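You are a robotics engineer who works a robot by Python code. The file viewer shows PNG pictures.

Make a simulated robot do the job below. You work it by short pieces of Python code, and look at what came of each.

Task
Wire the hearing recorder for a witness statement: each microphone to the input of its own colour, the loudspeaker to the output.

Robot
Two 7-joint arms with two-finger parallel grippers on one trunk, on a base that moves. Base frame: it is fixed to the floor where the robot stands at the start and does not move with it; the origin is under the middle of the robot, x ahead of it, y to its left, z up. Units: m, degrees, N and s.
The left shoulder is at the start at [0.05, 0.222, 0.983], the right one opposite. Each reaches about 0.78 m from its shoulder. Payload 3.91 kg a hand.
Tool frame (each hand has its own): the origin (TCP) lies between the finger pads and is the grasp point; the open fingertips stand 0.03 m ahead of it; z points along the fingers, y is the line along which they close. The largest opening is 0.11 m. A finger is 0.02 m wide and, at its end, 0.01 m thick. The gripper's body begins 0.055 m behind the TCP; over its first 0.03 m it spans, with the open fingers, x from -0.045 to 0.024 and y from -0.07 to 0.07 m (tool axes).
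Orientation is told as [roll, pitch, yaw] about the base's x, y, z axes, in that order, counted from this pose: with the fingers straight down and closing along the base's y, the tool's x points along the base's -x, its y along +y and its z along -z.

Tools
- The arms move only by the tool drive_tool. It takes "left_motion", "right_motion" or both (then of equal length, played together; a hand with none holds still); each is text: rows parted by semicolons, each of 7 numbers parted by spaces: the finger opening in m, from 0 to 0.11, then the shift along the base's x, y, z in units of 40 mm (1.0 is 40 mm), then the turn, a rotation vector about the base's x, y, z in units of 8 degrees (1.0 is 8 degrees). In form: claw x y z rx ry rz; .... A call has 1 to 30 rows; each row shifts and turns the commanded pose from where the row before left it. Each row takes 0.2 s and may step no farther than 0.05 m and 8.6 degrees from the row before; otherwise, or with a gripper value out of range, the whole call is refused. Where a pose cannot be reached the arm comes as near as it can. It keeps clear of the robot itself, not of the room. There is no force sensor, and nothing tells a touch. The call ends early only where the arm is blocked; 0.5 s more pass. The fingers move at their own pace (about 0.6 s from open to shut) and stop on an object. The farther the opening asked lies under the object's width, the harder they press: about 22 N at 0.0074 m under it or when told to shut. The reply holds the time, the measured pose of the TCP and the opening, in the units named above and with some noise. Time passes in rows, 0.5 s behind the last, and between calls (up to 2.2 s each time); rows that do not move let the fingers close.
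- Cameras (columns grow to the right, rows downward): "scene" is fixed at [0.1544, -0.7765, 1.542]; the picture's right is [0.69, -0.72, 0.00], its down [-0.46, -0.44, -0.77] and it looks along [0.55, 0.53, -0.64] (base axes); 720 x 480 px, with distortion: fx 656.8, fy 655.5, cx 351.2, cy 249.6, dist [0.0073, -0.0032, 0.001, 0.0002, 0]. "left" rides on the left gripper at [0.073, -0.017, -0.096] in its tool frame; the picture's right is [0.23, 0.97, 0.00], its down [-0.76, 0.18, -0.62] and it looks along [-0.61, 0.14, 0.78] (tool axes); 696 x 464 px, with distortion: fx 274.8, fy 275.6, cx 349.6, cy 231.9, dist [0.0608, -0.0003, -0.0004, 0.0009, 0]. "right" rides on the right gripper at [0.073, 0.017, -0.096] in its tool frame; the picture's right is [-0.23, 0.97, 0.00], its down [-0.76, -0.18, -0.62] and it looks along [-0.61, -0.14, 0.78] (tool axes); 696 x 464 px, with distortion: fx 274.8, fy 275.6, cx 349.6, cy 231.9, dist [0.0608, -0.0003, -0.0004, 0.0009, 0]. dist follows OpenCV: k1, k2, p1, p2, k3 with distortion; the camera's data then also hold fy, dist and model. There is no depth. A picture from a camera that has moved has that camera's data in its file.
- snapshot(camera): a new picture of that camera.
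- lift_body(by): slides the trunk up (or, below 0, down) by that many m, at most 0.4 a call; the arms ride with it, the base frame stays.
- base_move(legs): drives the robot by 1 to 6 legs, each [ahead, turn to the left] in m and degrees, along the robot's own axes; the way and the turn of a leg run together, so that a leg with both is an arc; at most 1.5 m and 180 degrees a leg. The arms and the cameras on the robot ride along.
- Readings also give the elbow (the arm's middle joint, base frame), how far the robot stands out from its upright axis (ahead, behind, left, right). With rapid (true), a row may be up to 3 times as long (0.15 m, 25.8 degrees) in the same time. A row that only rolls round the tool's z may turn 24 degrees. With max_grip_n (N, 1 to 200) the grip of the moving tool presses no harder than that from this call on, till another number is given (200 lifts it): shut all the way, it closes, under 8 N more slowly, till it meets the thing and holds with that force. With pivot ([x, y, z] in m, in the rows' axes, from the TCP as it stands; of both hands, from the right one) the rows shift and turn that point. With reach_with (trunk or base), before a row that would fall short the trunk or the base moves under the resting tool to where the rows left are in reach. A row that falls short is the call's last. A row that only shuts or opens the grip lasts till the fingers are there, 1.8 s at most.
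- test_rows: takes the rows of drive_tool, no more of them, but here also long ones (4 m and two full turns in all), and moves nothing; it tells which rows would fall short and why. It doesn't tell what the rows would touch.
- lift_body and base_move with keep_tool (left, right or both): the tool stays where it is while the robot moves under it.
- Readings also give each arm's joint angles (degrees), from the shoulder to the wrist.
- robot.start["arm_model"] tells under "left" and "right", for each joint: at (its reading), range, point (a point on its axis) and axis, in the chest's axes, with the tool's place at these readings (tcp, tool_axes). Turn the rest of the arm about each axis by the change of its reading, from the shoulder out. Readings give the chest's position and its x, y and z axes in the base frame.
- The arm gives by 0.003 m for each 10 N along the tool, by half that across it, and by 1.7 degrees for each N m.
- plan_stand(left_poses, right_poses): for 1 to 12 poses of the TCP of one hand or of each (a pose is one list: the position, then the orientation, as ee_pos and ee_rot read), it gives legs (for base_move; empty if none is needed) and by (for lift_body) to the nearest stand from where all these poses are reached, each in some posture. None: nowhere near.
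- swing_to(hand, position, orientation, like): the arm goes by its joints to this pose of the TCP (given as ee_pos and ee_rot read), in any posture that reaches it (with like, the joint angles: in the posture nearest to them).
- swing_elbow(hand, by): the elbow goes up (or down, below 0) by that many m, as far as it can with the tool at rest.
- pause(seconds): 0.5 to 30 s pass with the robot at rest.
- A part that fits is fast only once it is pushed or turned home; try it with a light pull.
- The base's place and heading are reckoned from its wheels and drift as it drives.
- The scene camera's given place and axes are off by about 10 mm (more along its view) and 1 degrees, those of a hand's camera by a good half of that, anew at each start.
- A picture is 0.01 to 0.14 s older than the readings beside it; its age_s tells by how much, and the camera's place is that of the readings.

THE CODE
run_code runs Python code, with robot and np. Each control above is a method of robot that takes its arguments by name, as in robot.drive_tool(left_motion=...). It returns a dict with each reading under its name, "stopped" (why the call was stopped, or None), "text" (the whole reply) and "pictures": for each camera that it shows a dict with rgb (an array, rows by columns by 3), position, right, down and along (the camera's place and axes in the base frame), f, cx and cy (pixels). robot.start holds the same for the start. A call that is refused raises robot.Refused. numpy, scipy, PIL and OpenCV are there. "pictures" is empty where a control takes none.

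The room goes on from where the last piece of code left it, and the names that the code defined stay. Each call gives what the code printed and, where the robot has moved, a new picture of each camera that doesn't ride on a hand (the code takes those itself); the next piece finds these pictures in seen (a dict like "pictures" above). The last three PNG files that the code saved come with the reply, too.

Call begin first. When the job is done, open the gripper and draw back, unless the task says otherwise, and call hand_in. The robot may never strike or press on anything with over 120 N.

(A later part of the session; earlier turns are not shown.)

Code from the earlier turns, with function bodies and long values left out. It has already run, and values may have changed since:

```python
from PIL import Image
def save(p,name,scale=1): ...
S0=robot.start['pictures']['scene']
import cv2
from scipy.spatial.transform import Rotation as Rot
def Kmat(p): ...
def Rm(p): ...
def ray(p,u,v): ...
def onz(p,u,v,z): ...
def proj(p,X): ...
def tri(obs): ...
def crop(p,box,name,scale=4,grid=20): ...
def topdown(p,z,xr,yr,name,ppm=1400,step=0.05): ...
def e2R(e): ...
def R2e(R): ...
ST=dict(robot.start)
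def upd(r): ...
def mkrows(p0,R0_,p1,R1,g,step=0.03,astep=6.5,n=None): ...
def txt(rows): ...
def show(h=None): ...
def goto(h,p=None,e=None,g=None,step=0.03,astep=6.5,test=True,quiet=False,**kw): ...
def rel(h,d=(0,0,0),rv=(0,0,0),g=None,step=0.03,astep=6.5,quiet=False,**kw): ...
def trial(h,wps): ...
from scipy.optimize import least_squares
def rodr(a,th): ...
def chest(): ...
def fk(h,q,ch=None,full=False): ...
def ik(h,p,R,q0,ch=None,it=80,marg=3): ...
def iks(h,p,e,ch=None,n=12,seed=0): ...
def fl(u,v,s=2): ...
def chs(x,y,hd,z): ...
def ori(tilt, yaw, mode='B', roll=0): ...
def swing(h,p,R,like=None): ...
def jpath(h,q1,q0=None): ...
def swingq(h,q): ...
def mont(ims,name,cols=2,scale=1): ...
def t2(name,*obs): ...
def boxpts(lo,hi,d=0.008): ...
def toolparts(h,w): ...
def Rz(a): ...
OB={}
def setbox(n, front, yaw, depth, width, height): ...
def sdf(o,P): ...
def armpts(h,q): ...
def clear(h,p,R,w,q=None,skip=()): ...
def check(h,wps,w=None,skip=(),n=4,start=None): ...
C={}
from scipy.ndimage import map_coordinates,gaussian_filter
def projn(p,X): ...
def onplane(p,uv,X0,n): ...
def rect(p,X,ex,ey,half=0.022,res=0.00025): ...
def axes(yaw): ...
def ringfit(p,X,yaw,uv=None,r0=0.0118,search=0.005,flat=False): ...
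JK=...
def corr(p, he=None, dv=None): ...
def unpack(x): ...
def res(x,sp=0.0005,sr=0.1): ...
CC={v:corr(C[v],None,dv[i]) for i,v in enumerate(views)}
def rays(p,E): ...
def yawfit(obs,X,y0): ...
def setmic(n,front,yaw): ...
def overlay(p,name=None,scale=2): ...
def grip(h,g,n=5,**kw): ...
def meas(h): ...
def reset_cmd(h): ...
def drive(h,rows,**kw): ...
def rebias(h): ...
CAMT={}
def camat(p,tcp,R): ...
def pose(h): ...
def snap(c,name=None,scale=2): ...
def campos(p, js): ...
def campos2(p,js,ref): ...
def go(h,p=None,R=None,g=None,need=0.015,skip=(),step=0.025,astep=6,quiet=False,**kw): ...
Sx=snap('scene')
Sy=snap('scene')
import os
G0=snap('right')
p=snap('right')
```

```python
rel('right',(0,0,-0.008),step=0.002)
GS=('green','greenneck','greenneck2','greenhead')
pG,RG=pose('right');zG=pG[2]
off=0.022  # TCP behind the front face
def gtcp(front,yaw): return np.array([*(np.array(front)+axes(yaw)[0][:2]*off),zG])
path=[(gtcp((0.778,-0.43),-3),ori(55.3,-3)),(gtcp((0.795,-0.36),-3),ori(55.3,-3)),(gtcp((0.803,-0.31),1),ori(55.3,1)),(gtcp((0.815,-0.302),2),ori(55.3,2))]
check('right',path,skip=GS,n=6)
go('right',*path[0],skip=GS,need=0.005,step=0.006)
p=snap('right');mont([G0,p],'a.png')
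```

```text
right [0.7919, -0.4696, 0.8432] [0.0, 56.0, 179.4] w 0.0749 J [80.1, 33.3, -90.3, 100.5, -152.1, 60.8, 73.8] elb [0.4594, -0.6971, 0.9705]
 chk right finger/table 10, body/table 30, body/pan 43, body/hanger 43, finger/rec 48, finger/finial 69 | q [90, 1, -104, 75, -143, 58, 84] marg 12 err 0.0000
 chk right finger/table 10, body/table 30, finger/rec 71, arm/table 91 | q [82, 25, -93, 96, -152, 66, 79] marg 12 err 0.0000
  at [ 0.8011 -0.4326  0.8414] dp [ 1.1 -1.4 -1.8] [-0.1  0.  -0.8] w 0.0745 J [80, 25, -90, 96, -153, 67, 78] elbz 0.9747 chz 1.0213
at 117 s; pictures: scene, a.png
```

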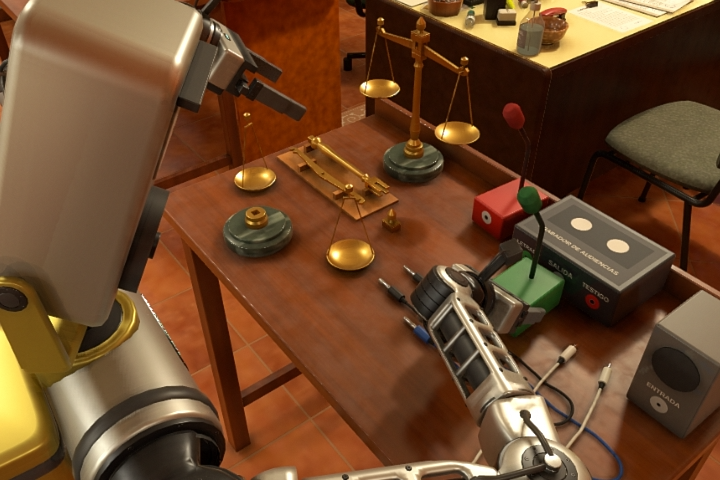

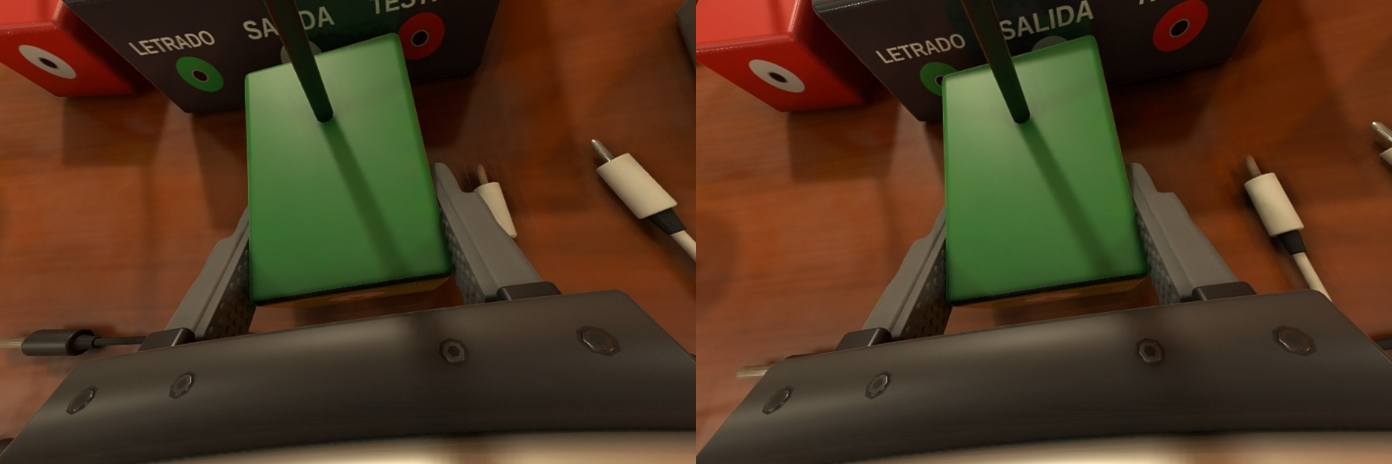

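```python
for wp in path[1:]: go('right',*wp,skip=GS,need=0.005,step=0.007)
p=snap('right')
grip('right',0.098,3)
setmic('green',(0.815,-0.302),2);JK['green']=[np.array([0.815,-0.302,0.8356]),2]
OB['green']=(*OB['green'][:3],np.array([.055,.0375,.025]))
pp,RR=pose('right')
go('right',pp+[-0.04,-0.002,0.022],RR,need=0.005,step=0.012)
go('right',[0.73,-0.36,0.90],ori(52,0),need=0.005)
q=snap('right');mont([p,q],'a.png')
f=ringfit(q,*JK['green'],search=.008);print(f['X'],f['r'],yawfit([(q,f['E'])],f['X'],2))
for j in('letrado','salida','testigo'):
    f=ringfit(q,*JK[j]);print(j,(f['X']-JK[j][0])*1000,f['r'])
```

```text
chk right finger/table 9, body/table 29, finger/rec 64, body/pan 87 | q [86, 12, -98, 86, -149, 66, 84] marg 11 err 0.0000
  at [ 0.8172 -0.3617  0.8428] dp [ 0.2 -0.5 -0.4] [-0.   0.5  0.1] w 0.075 J [80, 12, -89, 86, -152, 70, 77] elbz 0.9666 chz 1.015
 chk right finger/table 10, body/table 30, body/pan 45, body/hanger 49 | q [86, 4, -97, 79, -147, 64, 81] marg 13 err 0.0000
  at [ 0.8244 -0.3075  0.842 ] dp [-0.6  2.1 -1.2] [-0.   0.4  0.4] w 0.075 J [80, 4, -90, 79, -152, 67, 75] elbz 0.9649 chz 1.0164
 chk right finger/table 10, body/table 30, body/pan 43, body/hanger 43 | q [83, 2, -93, 75, -149, 63, 76] marg 15 err 0.0000
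  at [ 0.8373 -0.3017  0.8436] dp [ 0.3 -0.5  0.4] [-0.   0.5  0.2] w 0.0747 J [81, 2, -89, 74, -151, 64, 73] elbz 0.9667 chz 1.0163
  grip right 0.0979 [0.8378, -0.3016, 0.844] [-1.0, 55.6, -178.6]
 chk right finger/green 11, finger/table 18, cam/greenhead 24, body/table 37 | q [89, 6, -96, 87, -147, 68, 83] marg 14 err 0.0000
  at [ 0.7959 -0.3056  0.8672] dp [-1.9 -2.   1.2] [-0.   0.3  0.1] w 0.0979 J [82, 7, -88, 88, -151, 72, 77] elbz 0.9744 chz 1.0165
 chk right finger/green 6, finger/table 40, cam/greenhead 52, body/hanger 57 | q [95, 19, -96, 109, -139, 78, 87] marg 16 err 0.0000
  at [ 0.7311 -0.3562  0.8998] dp [ 1.1  3.8 -0.2] [-0.1  0.  -0.1] w 0.0979 J [86, 19, -85, 108, -143, 84, 80] elbz 0.9911 chz 1.0098
[ 0.815  -0.3013  0.8335] 0.012337494884126176 2.323809529742
letrado [0.0846 0.6254 0.409 ] 0.012154414206759598
salida [0.0487 0.3605 0.2722] 0.012149867343135034
testigo [ 0.667   4.9336 -0.4196] 0.010810949978202682
at 127 s; pictures: scene, a.png
```

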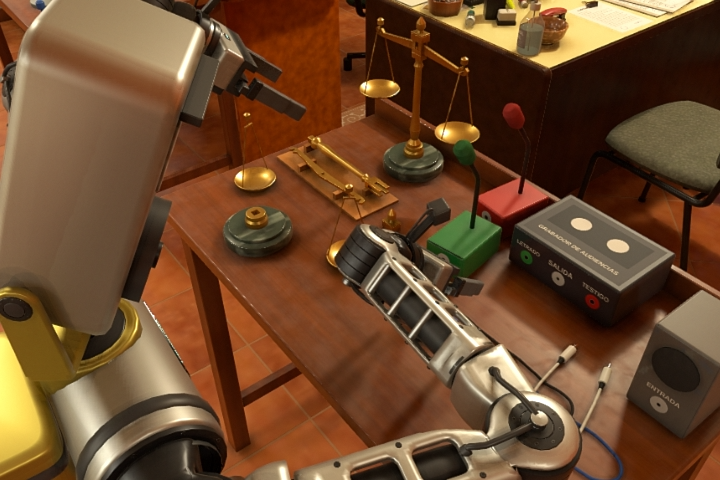

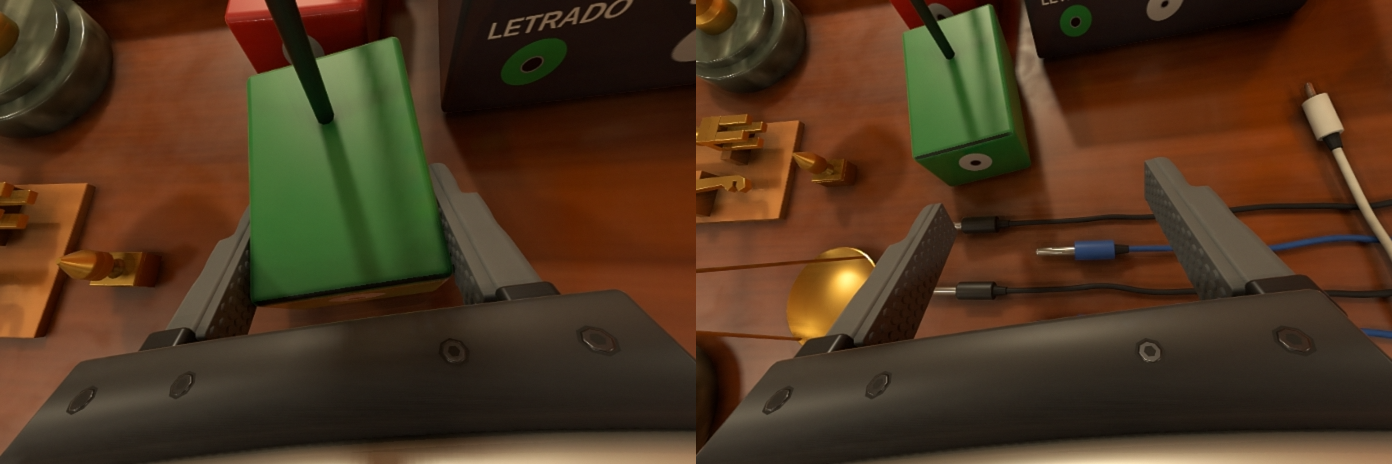

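```python
TILT=50
go('right',[0.76,-0.45,0.89],ori(TILT,-7.7),g=0.03,need=0.02)
p1=snap('right')
go('right',[0.815,-0.45,0.842],ori(TILT,-7.7),need=0.005)
ref=snap('right');save(ref,'a.png',2)
js=('letrado','salida','testigo')
for j in js:
    for q in(p1,ref):
        f=ringfit(q,*JK[j]);print(j,np.round((f['X']-JK[j][0])*1000,2),round(f['r']*1000,3),round(f['q'],2))
c0,_=campos2(ref,js,ref);print('cam vis-meas',(c0-ref['position'])*1000)
zs=[]
for k in range(7):
    rel('right',(0,0,-0.0015),quiet=True);p=snap('right');c,uv=campos2(p,js,p)
    print(-1.5*(k+1),'vis',np.round((c-c0)*1000,2),ST['right_ee_pos'],ST['right_ee_rot'])
    if (c-c0)[2]*1000>-1.5*(k+1)+2.2: break
rel('right',(0,0,0.02),step=0.01)
```

```text
chk right finger/green 45, finger/table 56, body/table 83, cam/greenhead 104 | q [94, 30, -94, 105, -137, 75, 81] marg 23 err 0.0000
  at [ 0.7599 -0.451   0.8907] dp [-0.1 -1.   0.7] [ 0.1 -0.1  0.4] w 0.0296 J [85, 30, -84, 106, -141, 79, 75] elbz 0.9881 chz 1.0098
 chk right finger/table 8, body/table 35, body/green 52, finger/rec 59 | q [86, 24, -94, 90, -142, 66, 76] marg 22 err 0.0000
  at [ 0.814  -0.45    0.8409] dp [-1.   0.  -1.1] [-0.3  0.1 -0.3] w 0.0296 J [82, 24, -87, 90, -145, 70, 72] elbz 0.9691 chz 1.0091
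letrado [-0.07 -0.49  0.  ] 12.084 0.07
letrado [-0.11 -0.8  -0.86] 12.099 0.04
salida [-0.07 -0.52 -0.09] 12.106 0.04
salida [-0.12 -0.89 -1.07] 12.126 0.04
testigo [-0.06 -0.46 -0.19] 12.089 0.03
testigo [-0.13 -0.94 -1.25] 12.101 0.03
cam vis-meas [0.2595 0.854  0.9042]
-1.5 vis [-0.44  0.61 -0.27] [0.8138, -0.4495, 0.8408] [0.4, 50.0, 172.5]
-3.0 vis [-0.19  0.34 -2.04] [0.8144, -0.4502, 0.8385] [0.4, 50.0, 172.5]
-4.5 vis [-0.25  0.48 -4.22] [0.8143, -0.4507, 0.8381] [0.4, 50.0, 172.5]
-6.0 vis [-1.12 -0.27 -5.43] [0.8142, -0.4506, 0.8355] [0.4, 50.0, 172.5]
-7.5 vis [-0.38  0.01 -6.59] [0.8143, -0.4497, 0.8354] [0.4, 50.0, 172.5]
-9.0 vis [-0.3  0.  -8.7] [0.8142, -0.4506, 0.8326] [0.4, 50.0, 172.5]
-10.5 vis [  0.02  -1.19 -11.06] [0.814, -0.4519, 0.8302] [0.4, 50.0, 172.5]
right [0.8161, -0.4511, 0.8506] [0.4, 50.0, 172.5] w 0.0296 J [82.2, 23.7, -86.2, 90.2, -143.8, 70.5, 71.3] elb [0.4904, -0.6572, 0.9708]
at 133 s; pictures: scene, a.png
```

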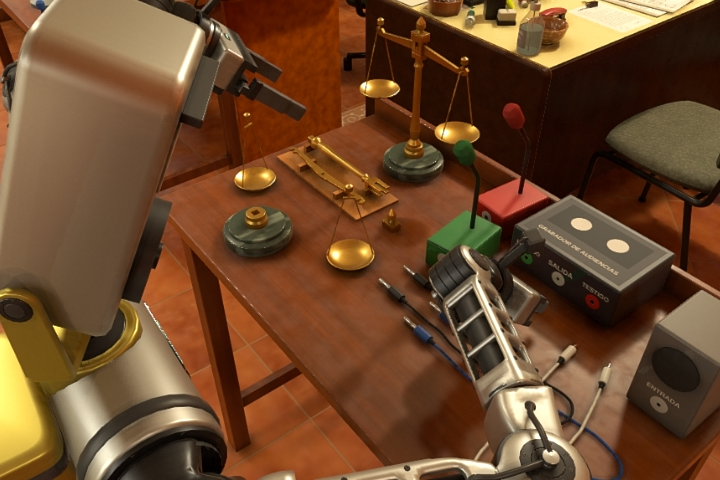

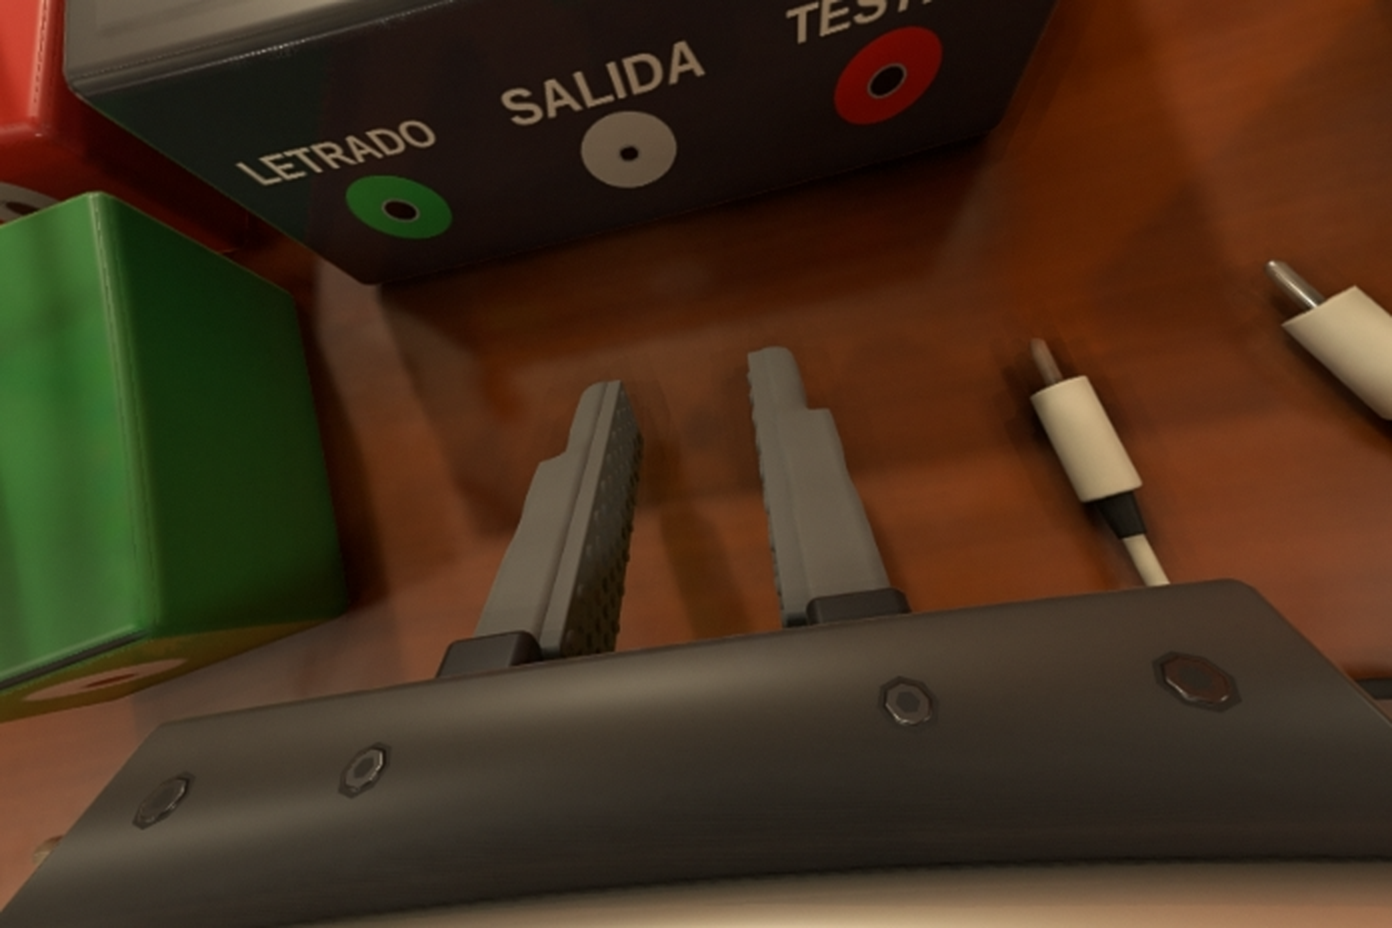

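```python
rel('right',(0,0,-0.02),step=0.006,quiet=True)
for k in range(7,16):
    p=snap('right');c,uv=campos2(p,js,p)
    print(-1.5*k,'vis',np.round((c-c0)*1000,2),ST['right_ee_pos'],ST['right_ee_rot'])
    if (c-c0)[2]*1000>-1.5*k+2.0 and k>7: break
    rel('right',(0,0,-0.0015),quiet=True)
save(p,'a.png',2)
rel('right',(0,0,0.025),step=0.01)
```

```text
-10.5 vis [  0.27  -0.72 -11.9 ] [0.8142, -0.4508, 0.8306] [0.4, 50.0, 172.5]
-12.0 vis [  0.05  -0.17 -12.64] [0.8158, -0.4507, 0.8295] [0.4, 50.0, 172.5]
-13.5 vis [ -0.54   0.47 -14.15] [0.8129, -0.4492, 0.8268] [0.4, 50.0, 172.5]
-15.0 vis [ -0.52   0.21 -14.19] [0.8131, -0.4493, 0.8267] [0.4, 50.0, 172.4]
-16.5 vis [ -0.83  -0.19 -14.38] [0.813, -0.4492, 0.8266] [0.3, 50.3, 172.3]
right [0.8144, -0.4499, 0.8482] [0.6, 50.0, 172.6] w 0.0296 J [81.6, 23.6, -85.8, 90.2, -144.3, 70.7, 71.2] elb [0.4909, -0.6543, 0.9707]
at 137 s; pictures: scene, a.png
```

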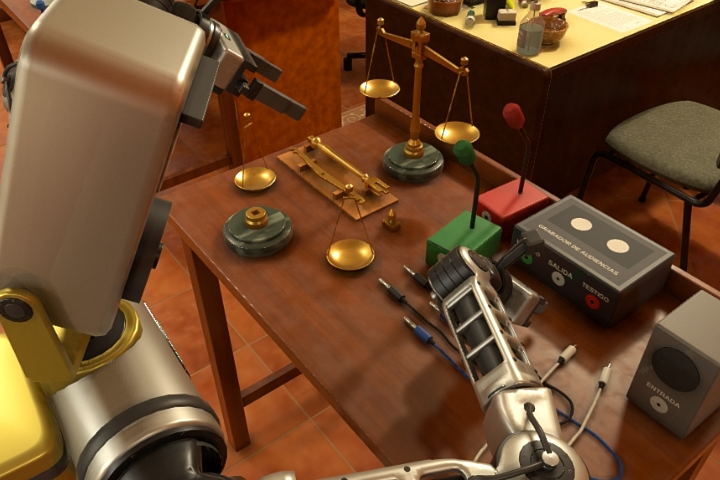

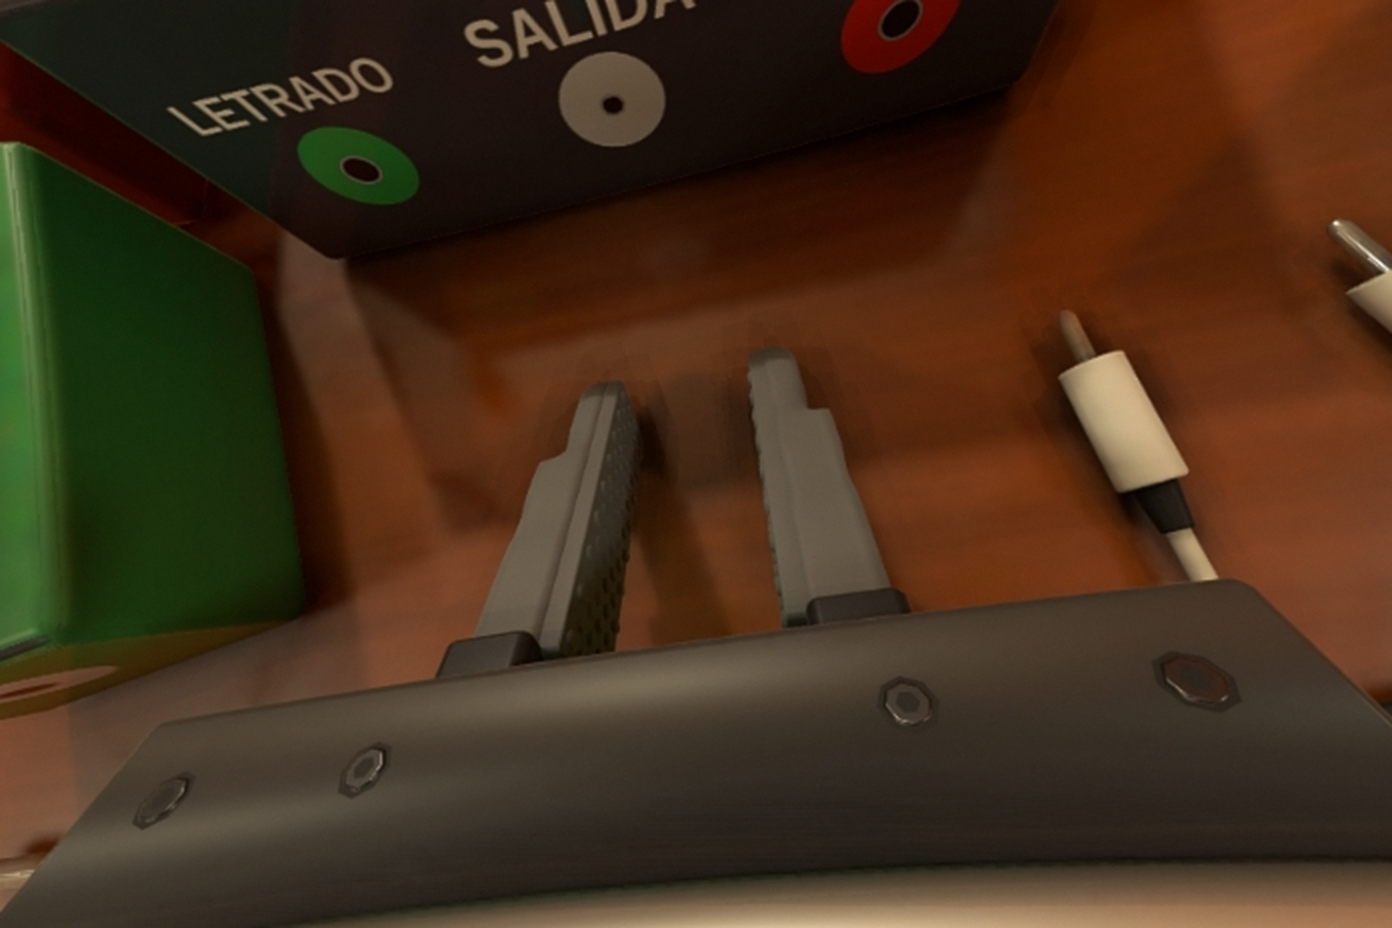

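```python
def toolcam(h,he=None):
    p=C['r1'] if h=='right' else C['l1']
    q={k:v for k,v in p.items() if k!='raw'}
    s=1 if h=='right' else -1
    q['position']=np.array([.073,.017*s,-.096]);q['right'],q['down'],q['along']=CAMT[h][1].T
    return corr(q,he)
tc=toolcam('right');print(tc['position'])
crop(C['r1'],(200,140,540,290),'t0.png',4,10);crop(ref,(200,140,540,290),'t1.png',4,10)
mont([np.array(Image.open('t%d.png'%i)) for i in range(2)],'a.png',1)
for i in range(2): os.remove('t%d.png'%i)
def featpos(uv1,w1,uv2,w2,s):
    a=dict(tc);b=dict(tc);a['position']=tc['position']-[0,s*w1/2,0];b['position']=tc['position']-[0,s*w2/2,0]
    return tri([(a,*uv1),(b,*uv2)])
h2=lambda u,v:((u+.5)/2-.5,(v+.5)/2-.5)
print(featpos(h2(468,412),.1101,h2(621,381),.0296,-1),featpos(h2(926,317),.1101,h2(750,352),.0296,1),featpos(h2(1057,366),.1101,h2(830,408),.0296,1))
```

```text
[ 0.0748  0.0179 -0.0912]
(array([ 0.0132, -0.0011,  0.0267]), array([0., 0.])) (array([0.0124, 0.0013, 0.0291]), array([0.0003, 0.0003])) (array([0.0121, 0.0149, 0.0002]), array([0.0001, 0.0001]))
at 137 s; pictures: a.png
```

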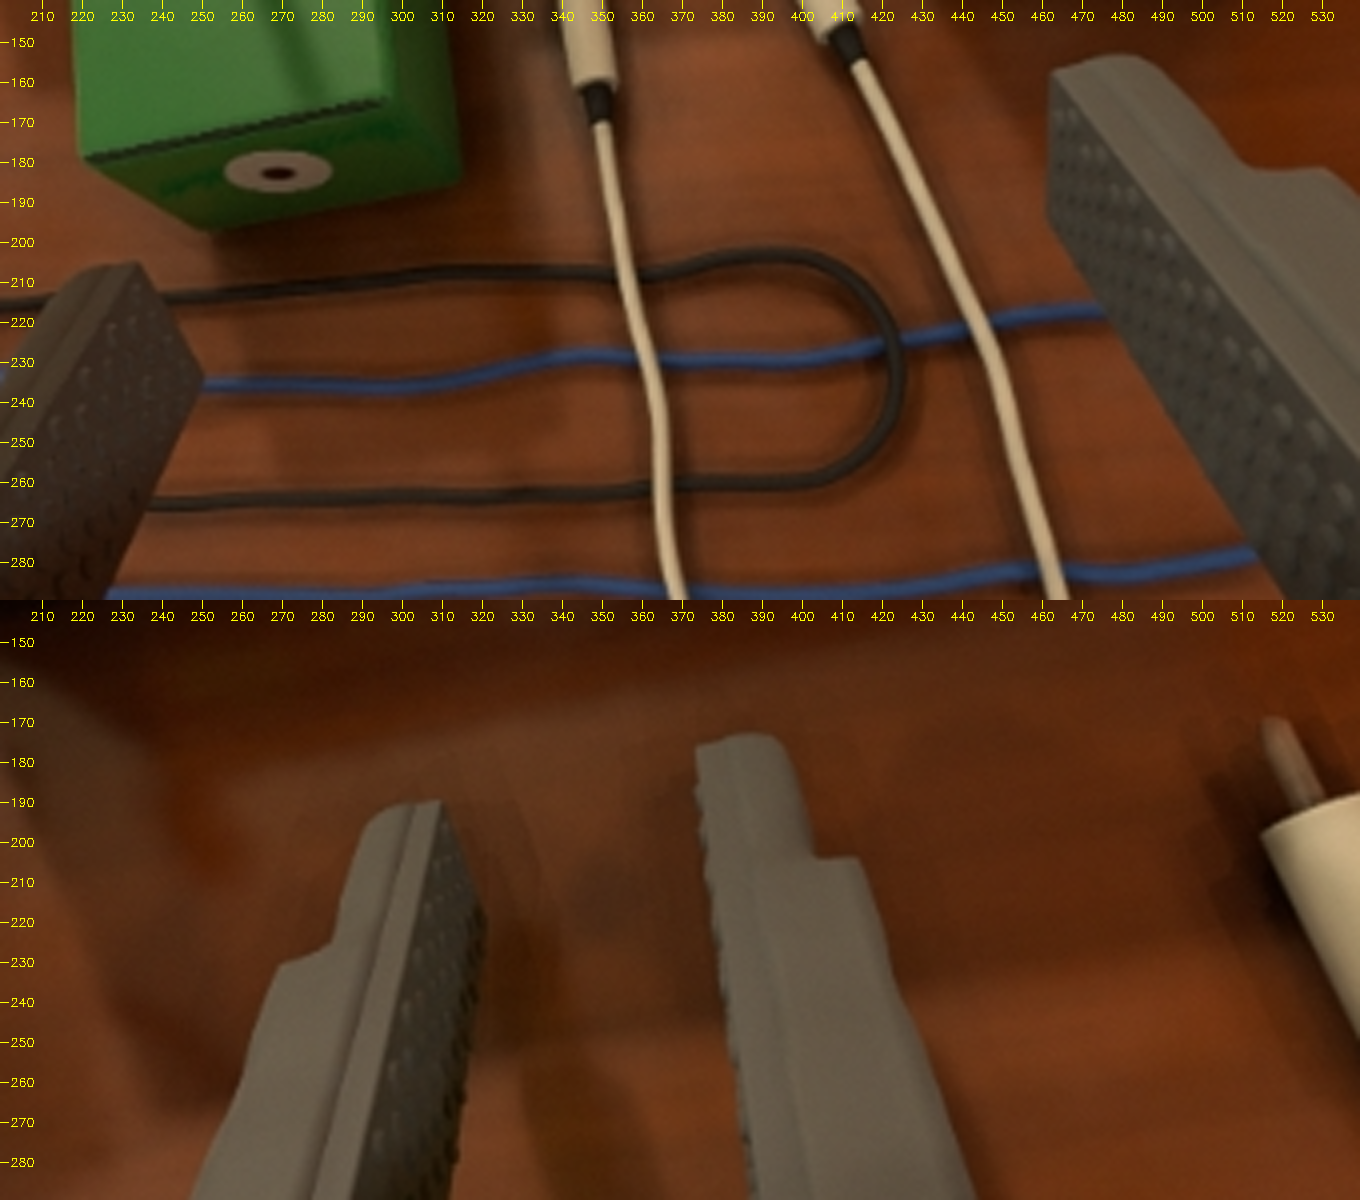

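```python
ptouch=p
print(featpos((250,234),.1101,(321,217),.0296,-1))
TZ=0.8055
OB['table']=('box',np.array([.795,-.27,TZ-.05]),Rz(-7.7),np.array([.29,.45,.05]))
_tp=toolparts
def toolparts(h,w):
    d=_tp(h,w);return {k:(v+[0.003,0,-0.002] if k!='cam' else v) for k,v in d.items()}
def pax(yaw,pit):
    y,t=np.radians(yaw),np.radians(pit);return np.array([np.cos(y)*np.cos(t),np.sin(y)*np.cos(t),np.sin(t)])
def plugedges(cam,F,a,r,L,rp,Lp,parts):
    # model edge points (3D) with a 3D neighbour giving the outward direction
    o=np.array(cam['position']);v=(o-F)-a*((o-F)@a);D=np.linalg.norm(v);v/=D;s=np.cross(a,v);P=[];N=[];T=[]
    def side(rad,ss,tag):
        c=rad/D;sn=np.sqrt(1-c*c)
        for sg in(1,-1):
            if tag+('L' if sg>0 else 'R') not in parts and tag not in parts: continue
            n=c*v+sg*sn*s
            for t in ss: P.append(F+a*t+rad*n);N.append(n);T.append(a)
    side(r,np.linspace(-L*.92,-L*.08,10),'body');side(r,np.linspace(-.0035,-.001,3),'nose');side(rp,np.linspace(.003,Lp-2*rp,6),'pin')
    for tag,t,sg in(('front',0,1),('rear',-L,-1)):
        if tag in parts:
            for ph in np.radians(np.linspace(-60,60,11)):
                n=np.cos(ph)*v+np.sin(ph)*s;P.append(F+a*t+r*n);N.append(a*sg);T.append(np.cross(a,n))
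    if 'tip' in parts:
        c=F+a*(Lp-rp);w=(c-o)/np.linalg.norm(c-o);e1=a-w*(a@w);e1/=np.linalg.norm(e1);e2=np.cross(w,e1)
        for ph in np.radians(np.linspace(-60,60,7)):
            n=np.cos(ph)*e1+np.sin(ph)*e2;P.append(c+rp*n);N.append(n);T.append(np.cross(w,n))
    P,N,T=map(np.array,(P,N,T));uv=projn(cam,P);t=projn(cam,P+T*1e-4)-uv;t/=np.linalg.norm(t,axis=1,keepdims=True)
    n=np.c_[t[:,1],-t[:,0]];n*=np.sign(((projn(cam,P+N*1e-4)-uv)*n).sum(1))[:,None]
    return uv,n
def findedges(cam,uv,n,rng):
    f=cam['rgb'].astype(float);ts=np.arange(-rng-1,rng+1.01,.25);Q=uv[:,None]+ts[None,:,None]*n[:,None]
    pr=np.stack([map_coordinates(f[...,k],[Q[...,1],Q[...,0]],order=1,mode='nearest') for k in range(3)],-1)
    g=np.linalg.norm(gaussian_filter(np.gradient(pr,axis=1),(0,2,0)),axis=2);g[:,:4]=0;g[:,-4:]=0
    k=g.argmax(1);out=[]
    for i,kk in enumerate(k):
        w=np.maximum(g[i,max(kk-5,0):kk+6]-.6*g[i,kk],0)+1e-9;out.append((w*ts[max(kk-5,0):kk+6]).sum()/w.sum())
    return uv+n*np.array(out)[:,None],g.max(1)
PN=['x','y','z','yaw','pit','r','L','rp','Lp']
def plugfit(cams,v0,free,parts=('body','front','rear'),rngs=(6,3,2,1.5),prior={}):
    v=dict(v0);unit={k:(1. if k in('yaw','pit') else 1e-3) for k in PN}
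    def mod(cam,v): return plugedges(cam,np.array([v['x'],v['y'],v['z']]),pax(v['yaw'],v['pit']),v['r'],v['L'],v['rp'],v['Lp'],parts)
    for rng in rngs:
        E=[]
        for cam in cams:
            uv,n=mod(cam,v);e,g=findedges(cam,uv,n,rng);E.append((e,n,np.minimum(g/3,1)))
        def f(x):
            w=dict(v);w.update({k:xx*unit[k] for k,xx in zip(free,x)})
            return np.concatenate([((mod(cam,w)[0]-e)*n).sum(1)*g/.25 for cam,(e,n,g) in zip(cams,E)]+[np.array([(w[k]-m)/s for k,(m,s) in prior.items()])])
        s=least_squares(f,[v[k]/unit[k] for k in free],loss='cauchy',f_scale=max(1,rng/1.5));v.update({k:xx*unit[k] for k,xx in zip(free,s.x)})
    v['rms']=np.median(np.abs(s.fun))*.25
    return v
def plugvis(cam,v,parts=('body','front','rear','pin','tip'),half=55,scale=4,extra=None,gain=1.3):
    F=np.array([v['x'],v['y'],v['z']]);uv,n=plugedges(cam,F,pax(v['yaw'],v['pit']),v['r'],v['L'],v['rp'],v['Lp'],parts)
    c=np.round(projn(cam,F)).astype(int);pad=cv2.copyMakeBorder(cam['rgb'],200,200,200,200,cv2.BORDER_CONSTANT)
    im=cv2.resize(pad[c[1]-half+200:c[1]+half+200,c[0]-half+200:c[0]+half+200],None,fx=scale,fy=scale,interpolation=cv2.INTER_CUBIC);im=cv2.convertScaleAbs(im,alpha=gain)
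    for u in uv: cv2.circle(im,tuple(np.round(((u-c+half+.5)*scale-.5)*16).astype(int)),14,(0,255,255),-1,cv2.LINE_AA,4)
    if extra is not None:
        for u in np.atleast_2d(extra): cv2.circle(im,tuple(np.round(((u-c+half+.5)*scale-.5)*16).astype(int)),20,(255,0,255),-1,cv2.LINE_AA,4)
    return im
def pv(v): return ' '.join('%s=%.2f'%(k,x*(1 if k in('yaw','pit','rms') else 1000)) for k,x in v.items())
def anchor(p,js):
    q=dict(p);q['position']=campos2(p,js,p)[0];return q
refA=anchor(ref,js);ptA=anchor(ptouch,('letrado','salida'))
cams=[refA,ptA,CC['r3'],CC['r2'],CC['r1'],CC['r4'],CC['r0'],CC['l5']]
w1=plugfit(cams,dict(x=.817,y=-.5415,z=.812,yaw=0,pit=0,r=.006,L=.027,rp=.00175,Lp=.012),['x','y','z','yaw','pit','r','L']);print(pv(w1))
mont([plugvis(c,w1,half=42) for c in cams],'a.png',4)
```

```text
(array([-0.0036, -0.0003,  0.0257]), array([0.001, 0.001]))
x=815.93 y=-540.53 z=810.05 yaw=1.41 pit=1.66 r=5.93 L=28.11 rp=1.75 Lp=12.00 rms=0.21
at 137 s; pictures: a.png
```

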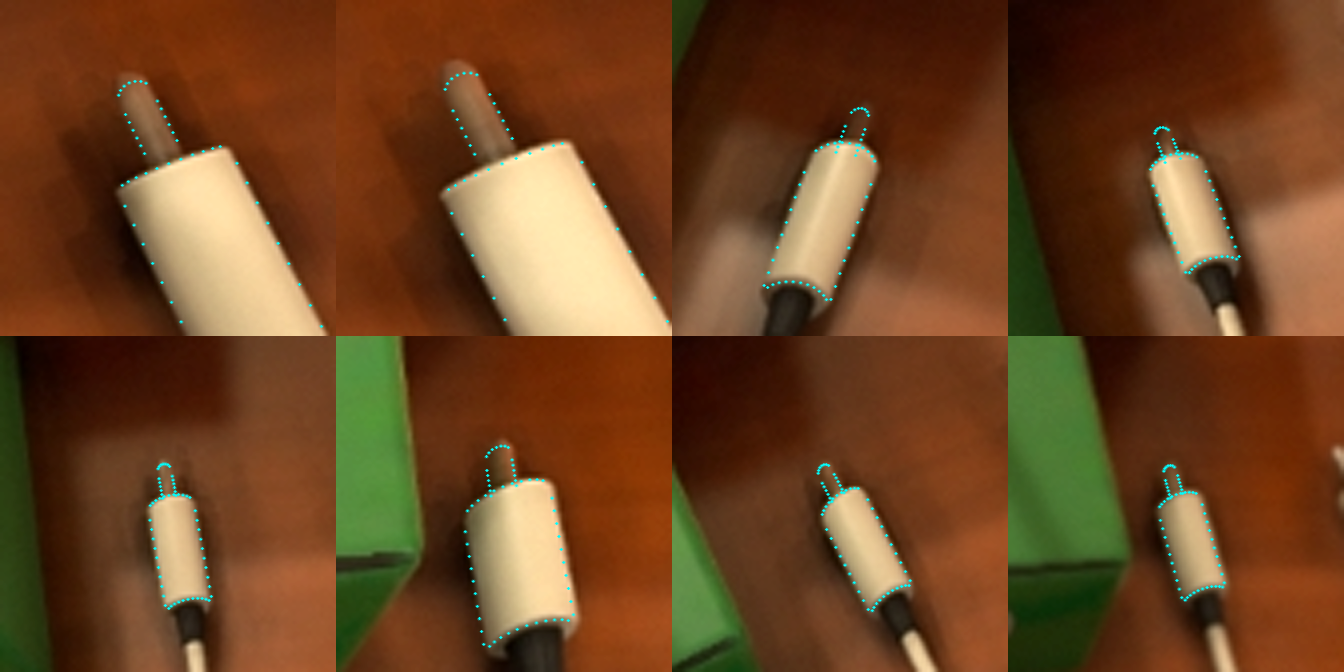

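```python
TZ=0.8042
OB['table']=('box',np.array([.795,-.27,TZ-.05]),Rz(-7.7),np.array([.29,.45,.05]))
w1=plugfit(cams[:2],w1,['Lp'],parts=('tip',));print(pv(w1))
WHITE=dict(r=.0059,L=.028,rp=.00175,Lp=w1['Lp'])
ZT=0.8276
def Fof(v): return np.array([v['x'],v['y'],v['z']])
def grasp_pose(v,back=0.034,dz=0.001,tilt=TILT):
    p=Fof(v)-axes(v['yaw'])[0]*back;p[2]=ZT+dz;return p,ori(tilt,v['yaw'])
pg,Rg=grasp_pose(w1)
go('right',pg+[0,0,0.03],Rg,g=0.034,need=0.01)
go('right',pg+[0,0,0.008],Rg,need=0.004,step=0.012)
p=snap('right','a.png')
w1b=plugfit([p],dict(w1,pit=0),['x','y','yaw']);print(pv(w1b))
save(plugvis(p,w1b,half=70),'b.png')
```

```text
x=815.93 y=-540.53 z=810.05 yaw=1.41 pit=1.66 r=5.93 L=28.11 rp=1.75 Lp=13.16 rms=0.62
 chk right finger/table 23, body/spk 39, cam/spk 48, body/table 50 | q [86, 45, -90, 101, -134, 55, 58] marg 22 err 0.0000
  at [ 0.7823 -0.5395  0.8602] dp [0.4 1.9 1.6] [ 0.   0.  -0.2] w 0.0336 J [82, 44, -85, 101, -135, 58, 56] elbz 0.9784 chz 1.0086
 chk right finger/table 9, body/table 37, body/spk 39, cam/spk 45 | q [80, 44, -86, 101, -138, 55, 58] marg 26 err 0.0000
  at [ 0.7832 -0.5435  0.836 ] dp [ 1.3 -2.1 -0.6] [-0.1  0.1  0.2] w 0.0336 J [81, 44, -87, 100, -137, 54, 57] elbz 0.9749 chz 1.0051
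x=815.16 y=-540.26 z=810.05 yaw=0.28 pit=0.00 r=5.93 L=28.11 rp=1.75 Lp=13.16 rms=0.08
at 140 s; pictures: scene, a.png, b.png
```

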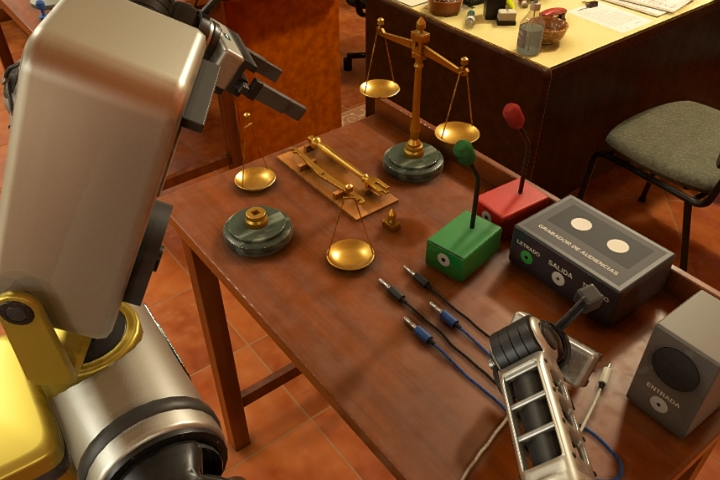

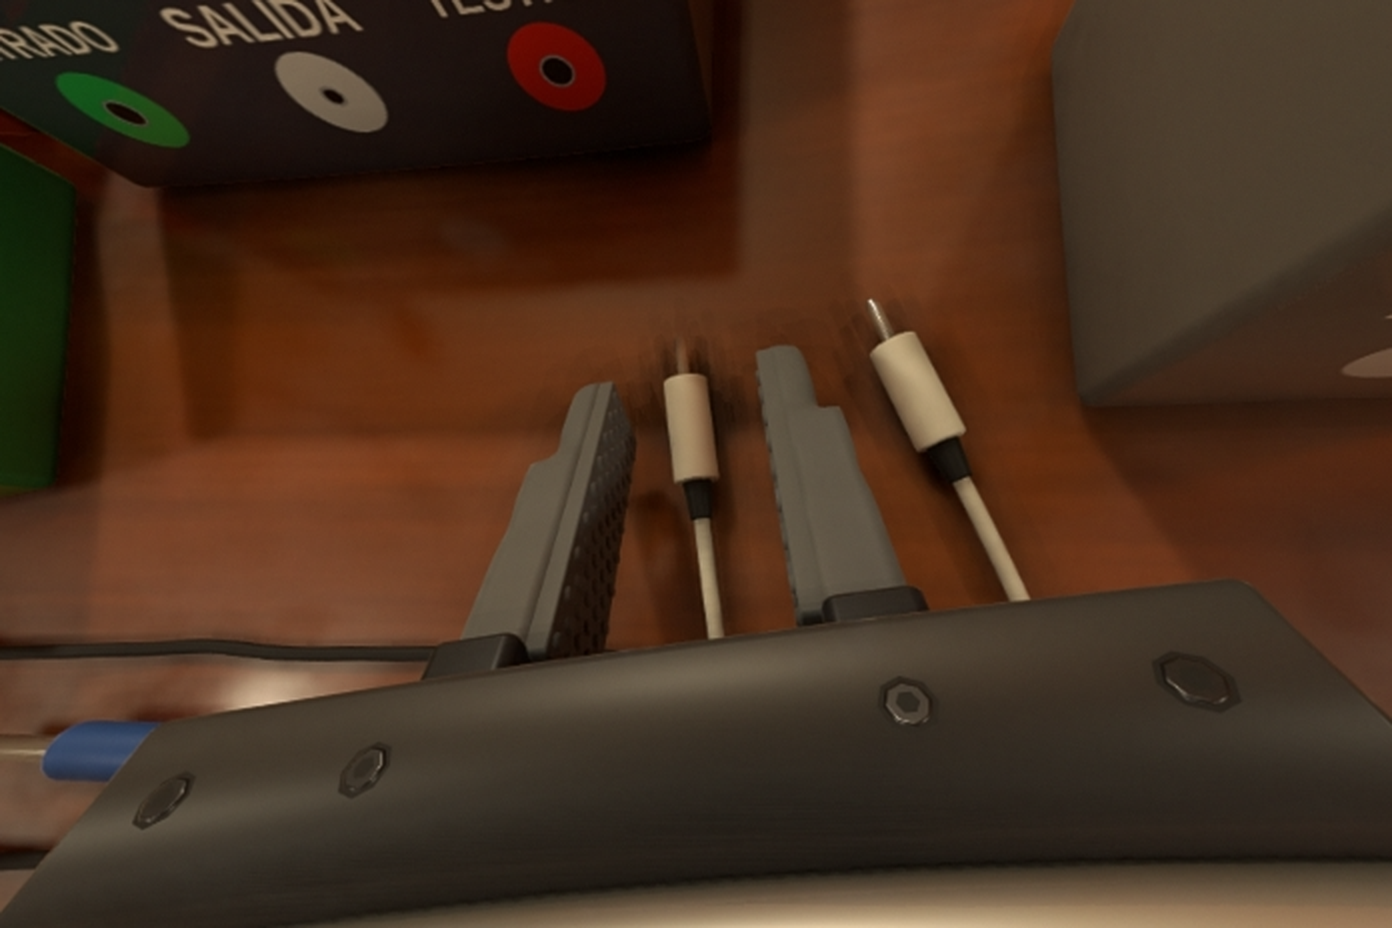

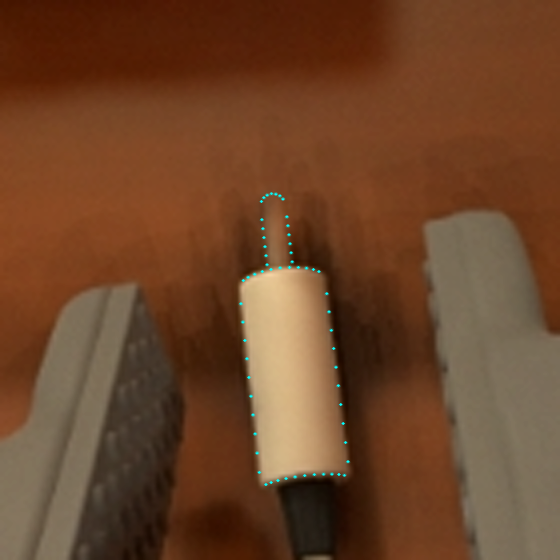

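```python
TC={'right':toolcam('right'),'left':toolcam('left')}
def vtcp(p): return np.array(p['position'])-p['R']@TC[p['cam']]['position']
print('touch tcp',vtcp(ptA),vtcp(refA))
ZT=vtcp(refA)[2]-0.0142;print(ZT)
pA=anchor(p,js);w1b=plugfit([pA],dict(w1,pit=0),['x','y','yaw']);print(pv(w1b),vtcp(pA))
pg,Rg=grasp_pose(w1b,back=0.0355,dz=0.0008)
rel('right',pg-vtcp(pA),Rot.from_matrix(Rg@p['R'].T).as_rotvec(degrees=True),step=0.003)
p=snap('right');pA=anchor(p,js);print('now',vtcp(pA),'want',pg)
```

```text
touch tcp [ 0.8146 -0.451   0.8262] [ 0.8143 -0.4511  0.8406]
0.8264415121710297
x=815.85 y=-540.63 z=810.05 yaw=0.33 pit=0.00 r=5.93 L=28.11 rp=1.75 Lp=13.16 rms=0.11 [ 0.783  -0.5452  0.8352]
right [0.779, -0.5383, 0.8287] [-0.6, 50.4, 180.0] w 0.0336 J [79.6, 44.1, -87.1, 101.4, -140.3, 55.3, 60.8] elb [0.4214, -0.7361, 0.9669]
now [ 0.7792 -0.5402  0.8275] want [ 0.7804 -0.5408  0.8272]
at 141 s; pictures: scene
```

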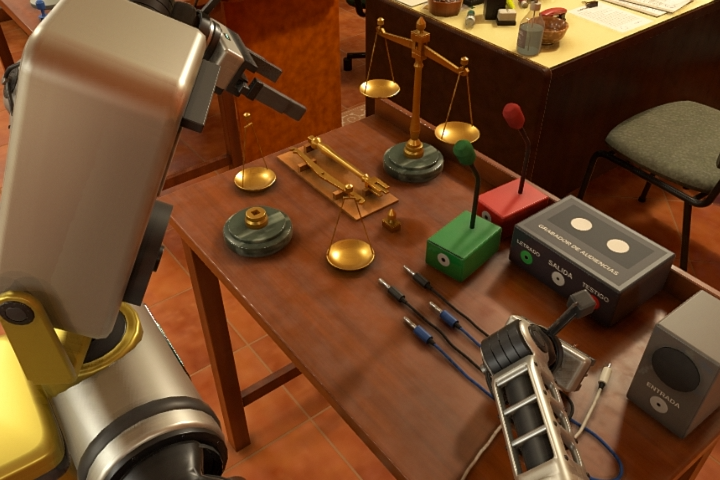

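```python
pb=p
grip('right',0.018,2);grip('right',0.0,6)
g0=snap('right')
rel('right',(0,0,0.03),step=0.008)
g1=snap('right')
def zoom(p,box=(280,140,420,290),s=5,gain=1.3):
    x0,y0,x1,y1=box;return cv2.convertScaleAbs(cv2.resize(p['rgb'][y0:y1,x0:x1],None,fx=s,fy=s,interpolation=cv2.INTER_CUBIC),alpha=gain)
mont([zoom(g0),zoom(g1)],'a.png')
```

```text
grip right 0.0178 [0.7781, -0.5402, 0.8285] [-0.6, 50.4, 180.0]
  grip right 0.0105 [0.7785, -0.54, 0.8285] [-0.6, 50.4, 180.0]
right [0.7796, -0.5401, 0.8574] [-0.4, 50.4, -180.0] w 0.0105 J [81.8, 44.5, -85.8, 102.3, -137.1, 57.4, 59.0] elb [0.4213, -0.7356, 0.9847]
at 145 s; pictures: scene, a.png
```

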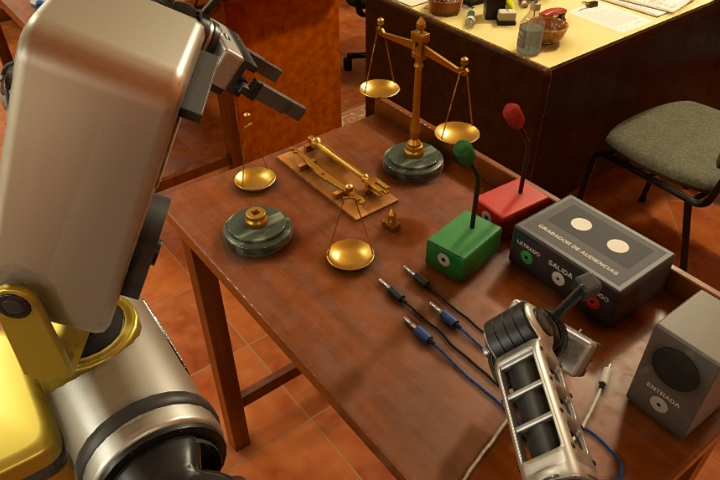

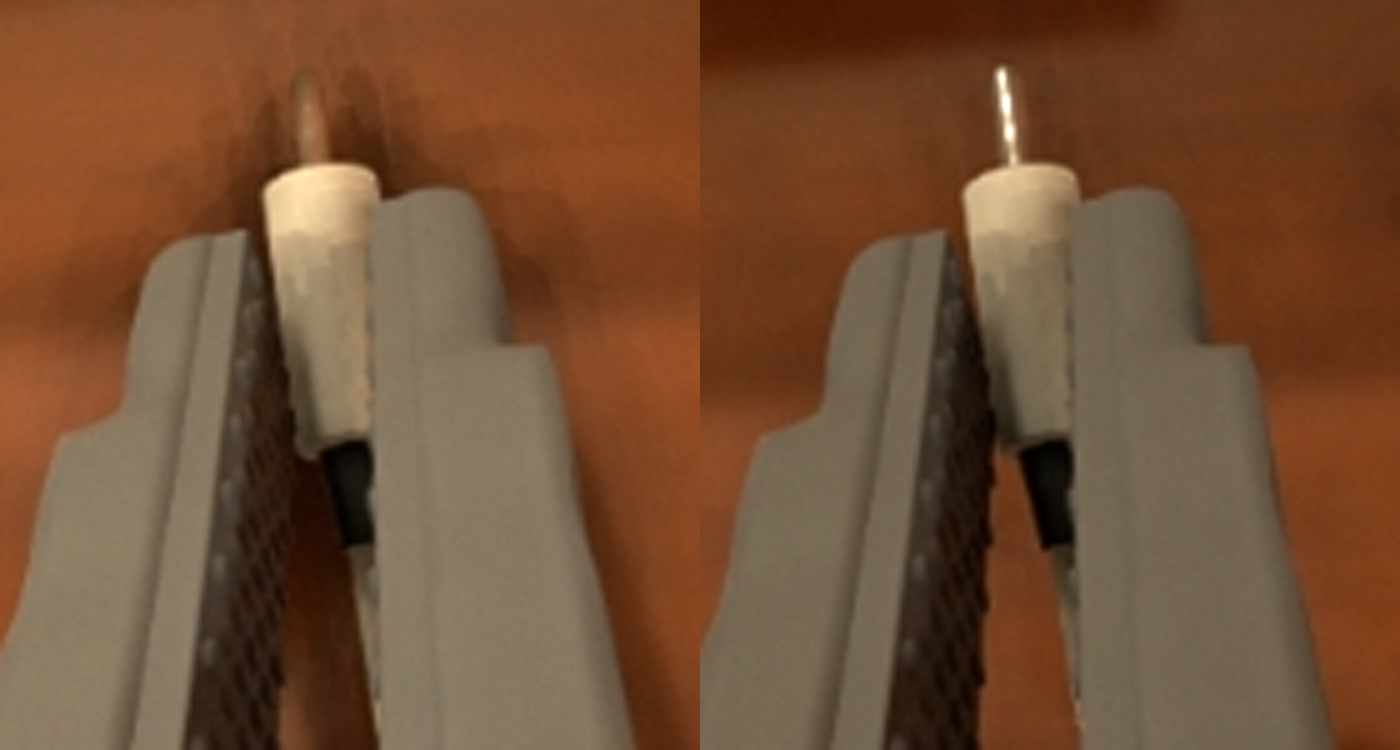

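```python
g0A=anchor(g0,js)
HP=('bodyL','front','noseR')
for pr in (('bodyL','front'),('bodyR','front')):
    print(pr,pv(plugfit([g0A],w1b,['x','y','yaw'],parts=pr,rngs=(4,2,1.5))))
print(R2e(g0['R']),vtcp(g0A))
def hold(p,v):
    return dict(F=Rm(p).T@(Fof(v)-p['position']),a=Rm(p).T@pax(v['yaw'],v['pit']),geo={k:v[k] for k in('r','L','rp','Lp')})
def held(p,H):
    F=p['position']+Rm(p)@H['F'];a=Rm(p)@H['a']
    return dict(x=F[0],y=F[1],z=F[2],yaw=np.degrees(np.arctan2(a[1],a[0])),pit=np.degrees(np.arcsin(a[2])),**H['geo'])
vg=plugfit([g0A],dict(w1b,yaw=0),['x','y'],parts=('front','nose'),rngs=(4,2,1.5));print(pv(vg))
H=hold(g0A,vg)
v1=held(g1,H);v1b=plugfit([g1],v1,['x','y'],parts=('front','nose'),rngs=(2,1.5));print(pv(v1),'\n',pv(v1b))
mont([plugvis(g0A,vg,half=70),plugvis(g1,v1,half=70)],'a.png')
```

```text
('bodyL', 'front') x=815.60 y=-539.84 z=810.05 yaw=3.30 pit=0.00 r=5.93 L=28.11 rp=1.75 Lp=13.16 rms=0.14
('bodyR', 'front') x=815.62 y=-540.11 z=810.05 yaw=0.11 pit=0.00 r=5.93 L=28.11 rp=1.75 Lp=13.16 rms=0.08
[ -0.6  50.4 180. ] [ 0.7788 -0.5407  0.8274]
x=815.62 y=-540.20 z=810.05 yaw=0.00 pit=0.00 r=5.93 L=28.11 rp=1.75 Lp=13.16 rms=0.09
x=814.13 y=-540.06 z=839.35 yaw=-0.04 pit=-0.10 r=5.93 L=28.11 rp=1.75 Lp=13.16 
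 x=814.12 y=-540.04 z=839.35 yaw=-0.04 pit=-0.10 r=5.93 L=28.11 rp=1.75 Lp=13.16 rms=0.10
at 145 s; pictures: a.png
```

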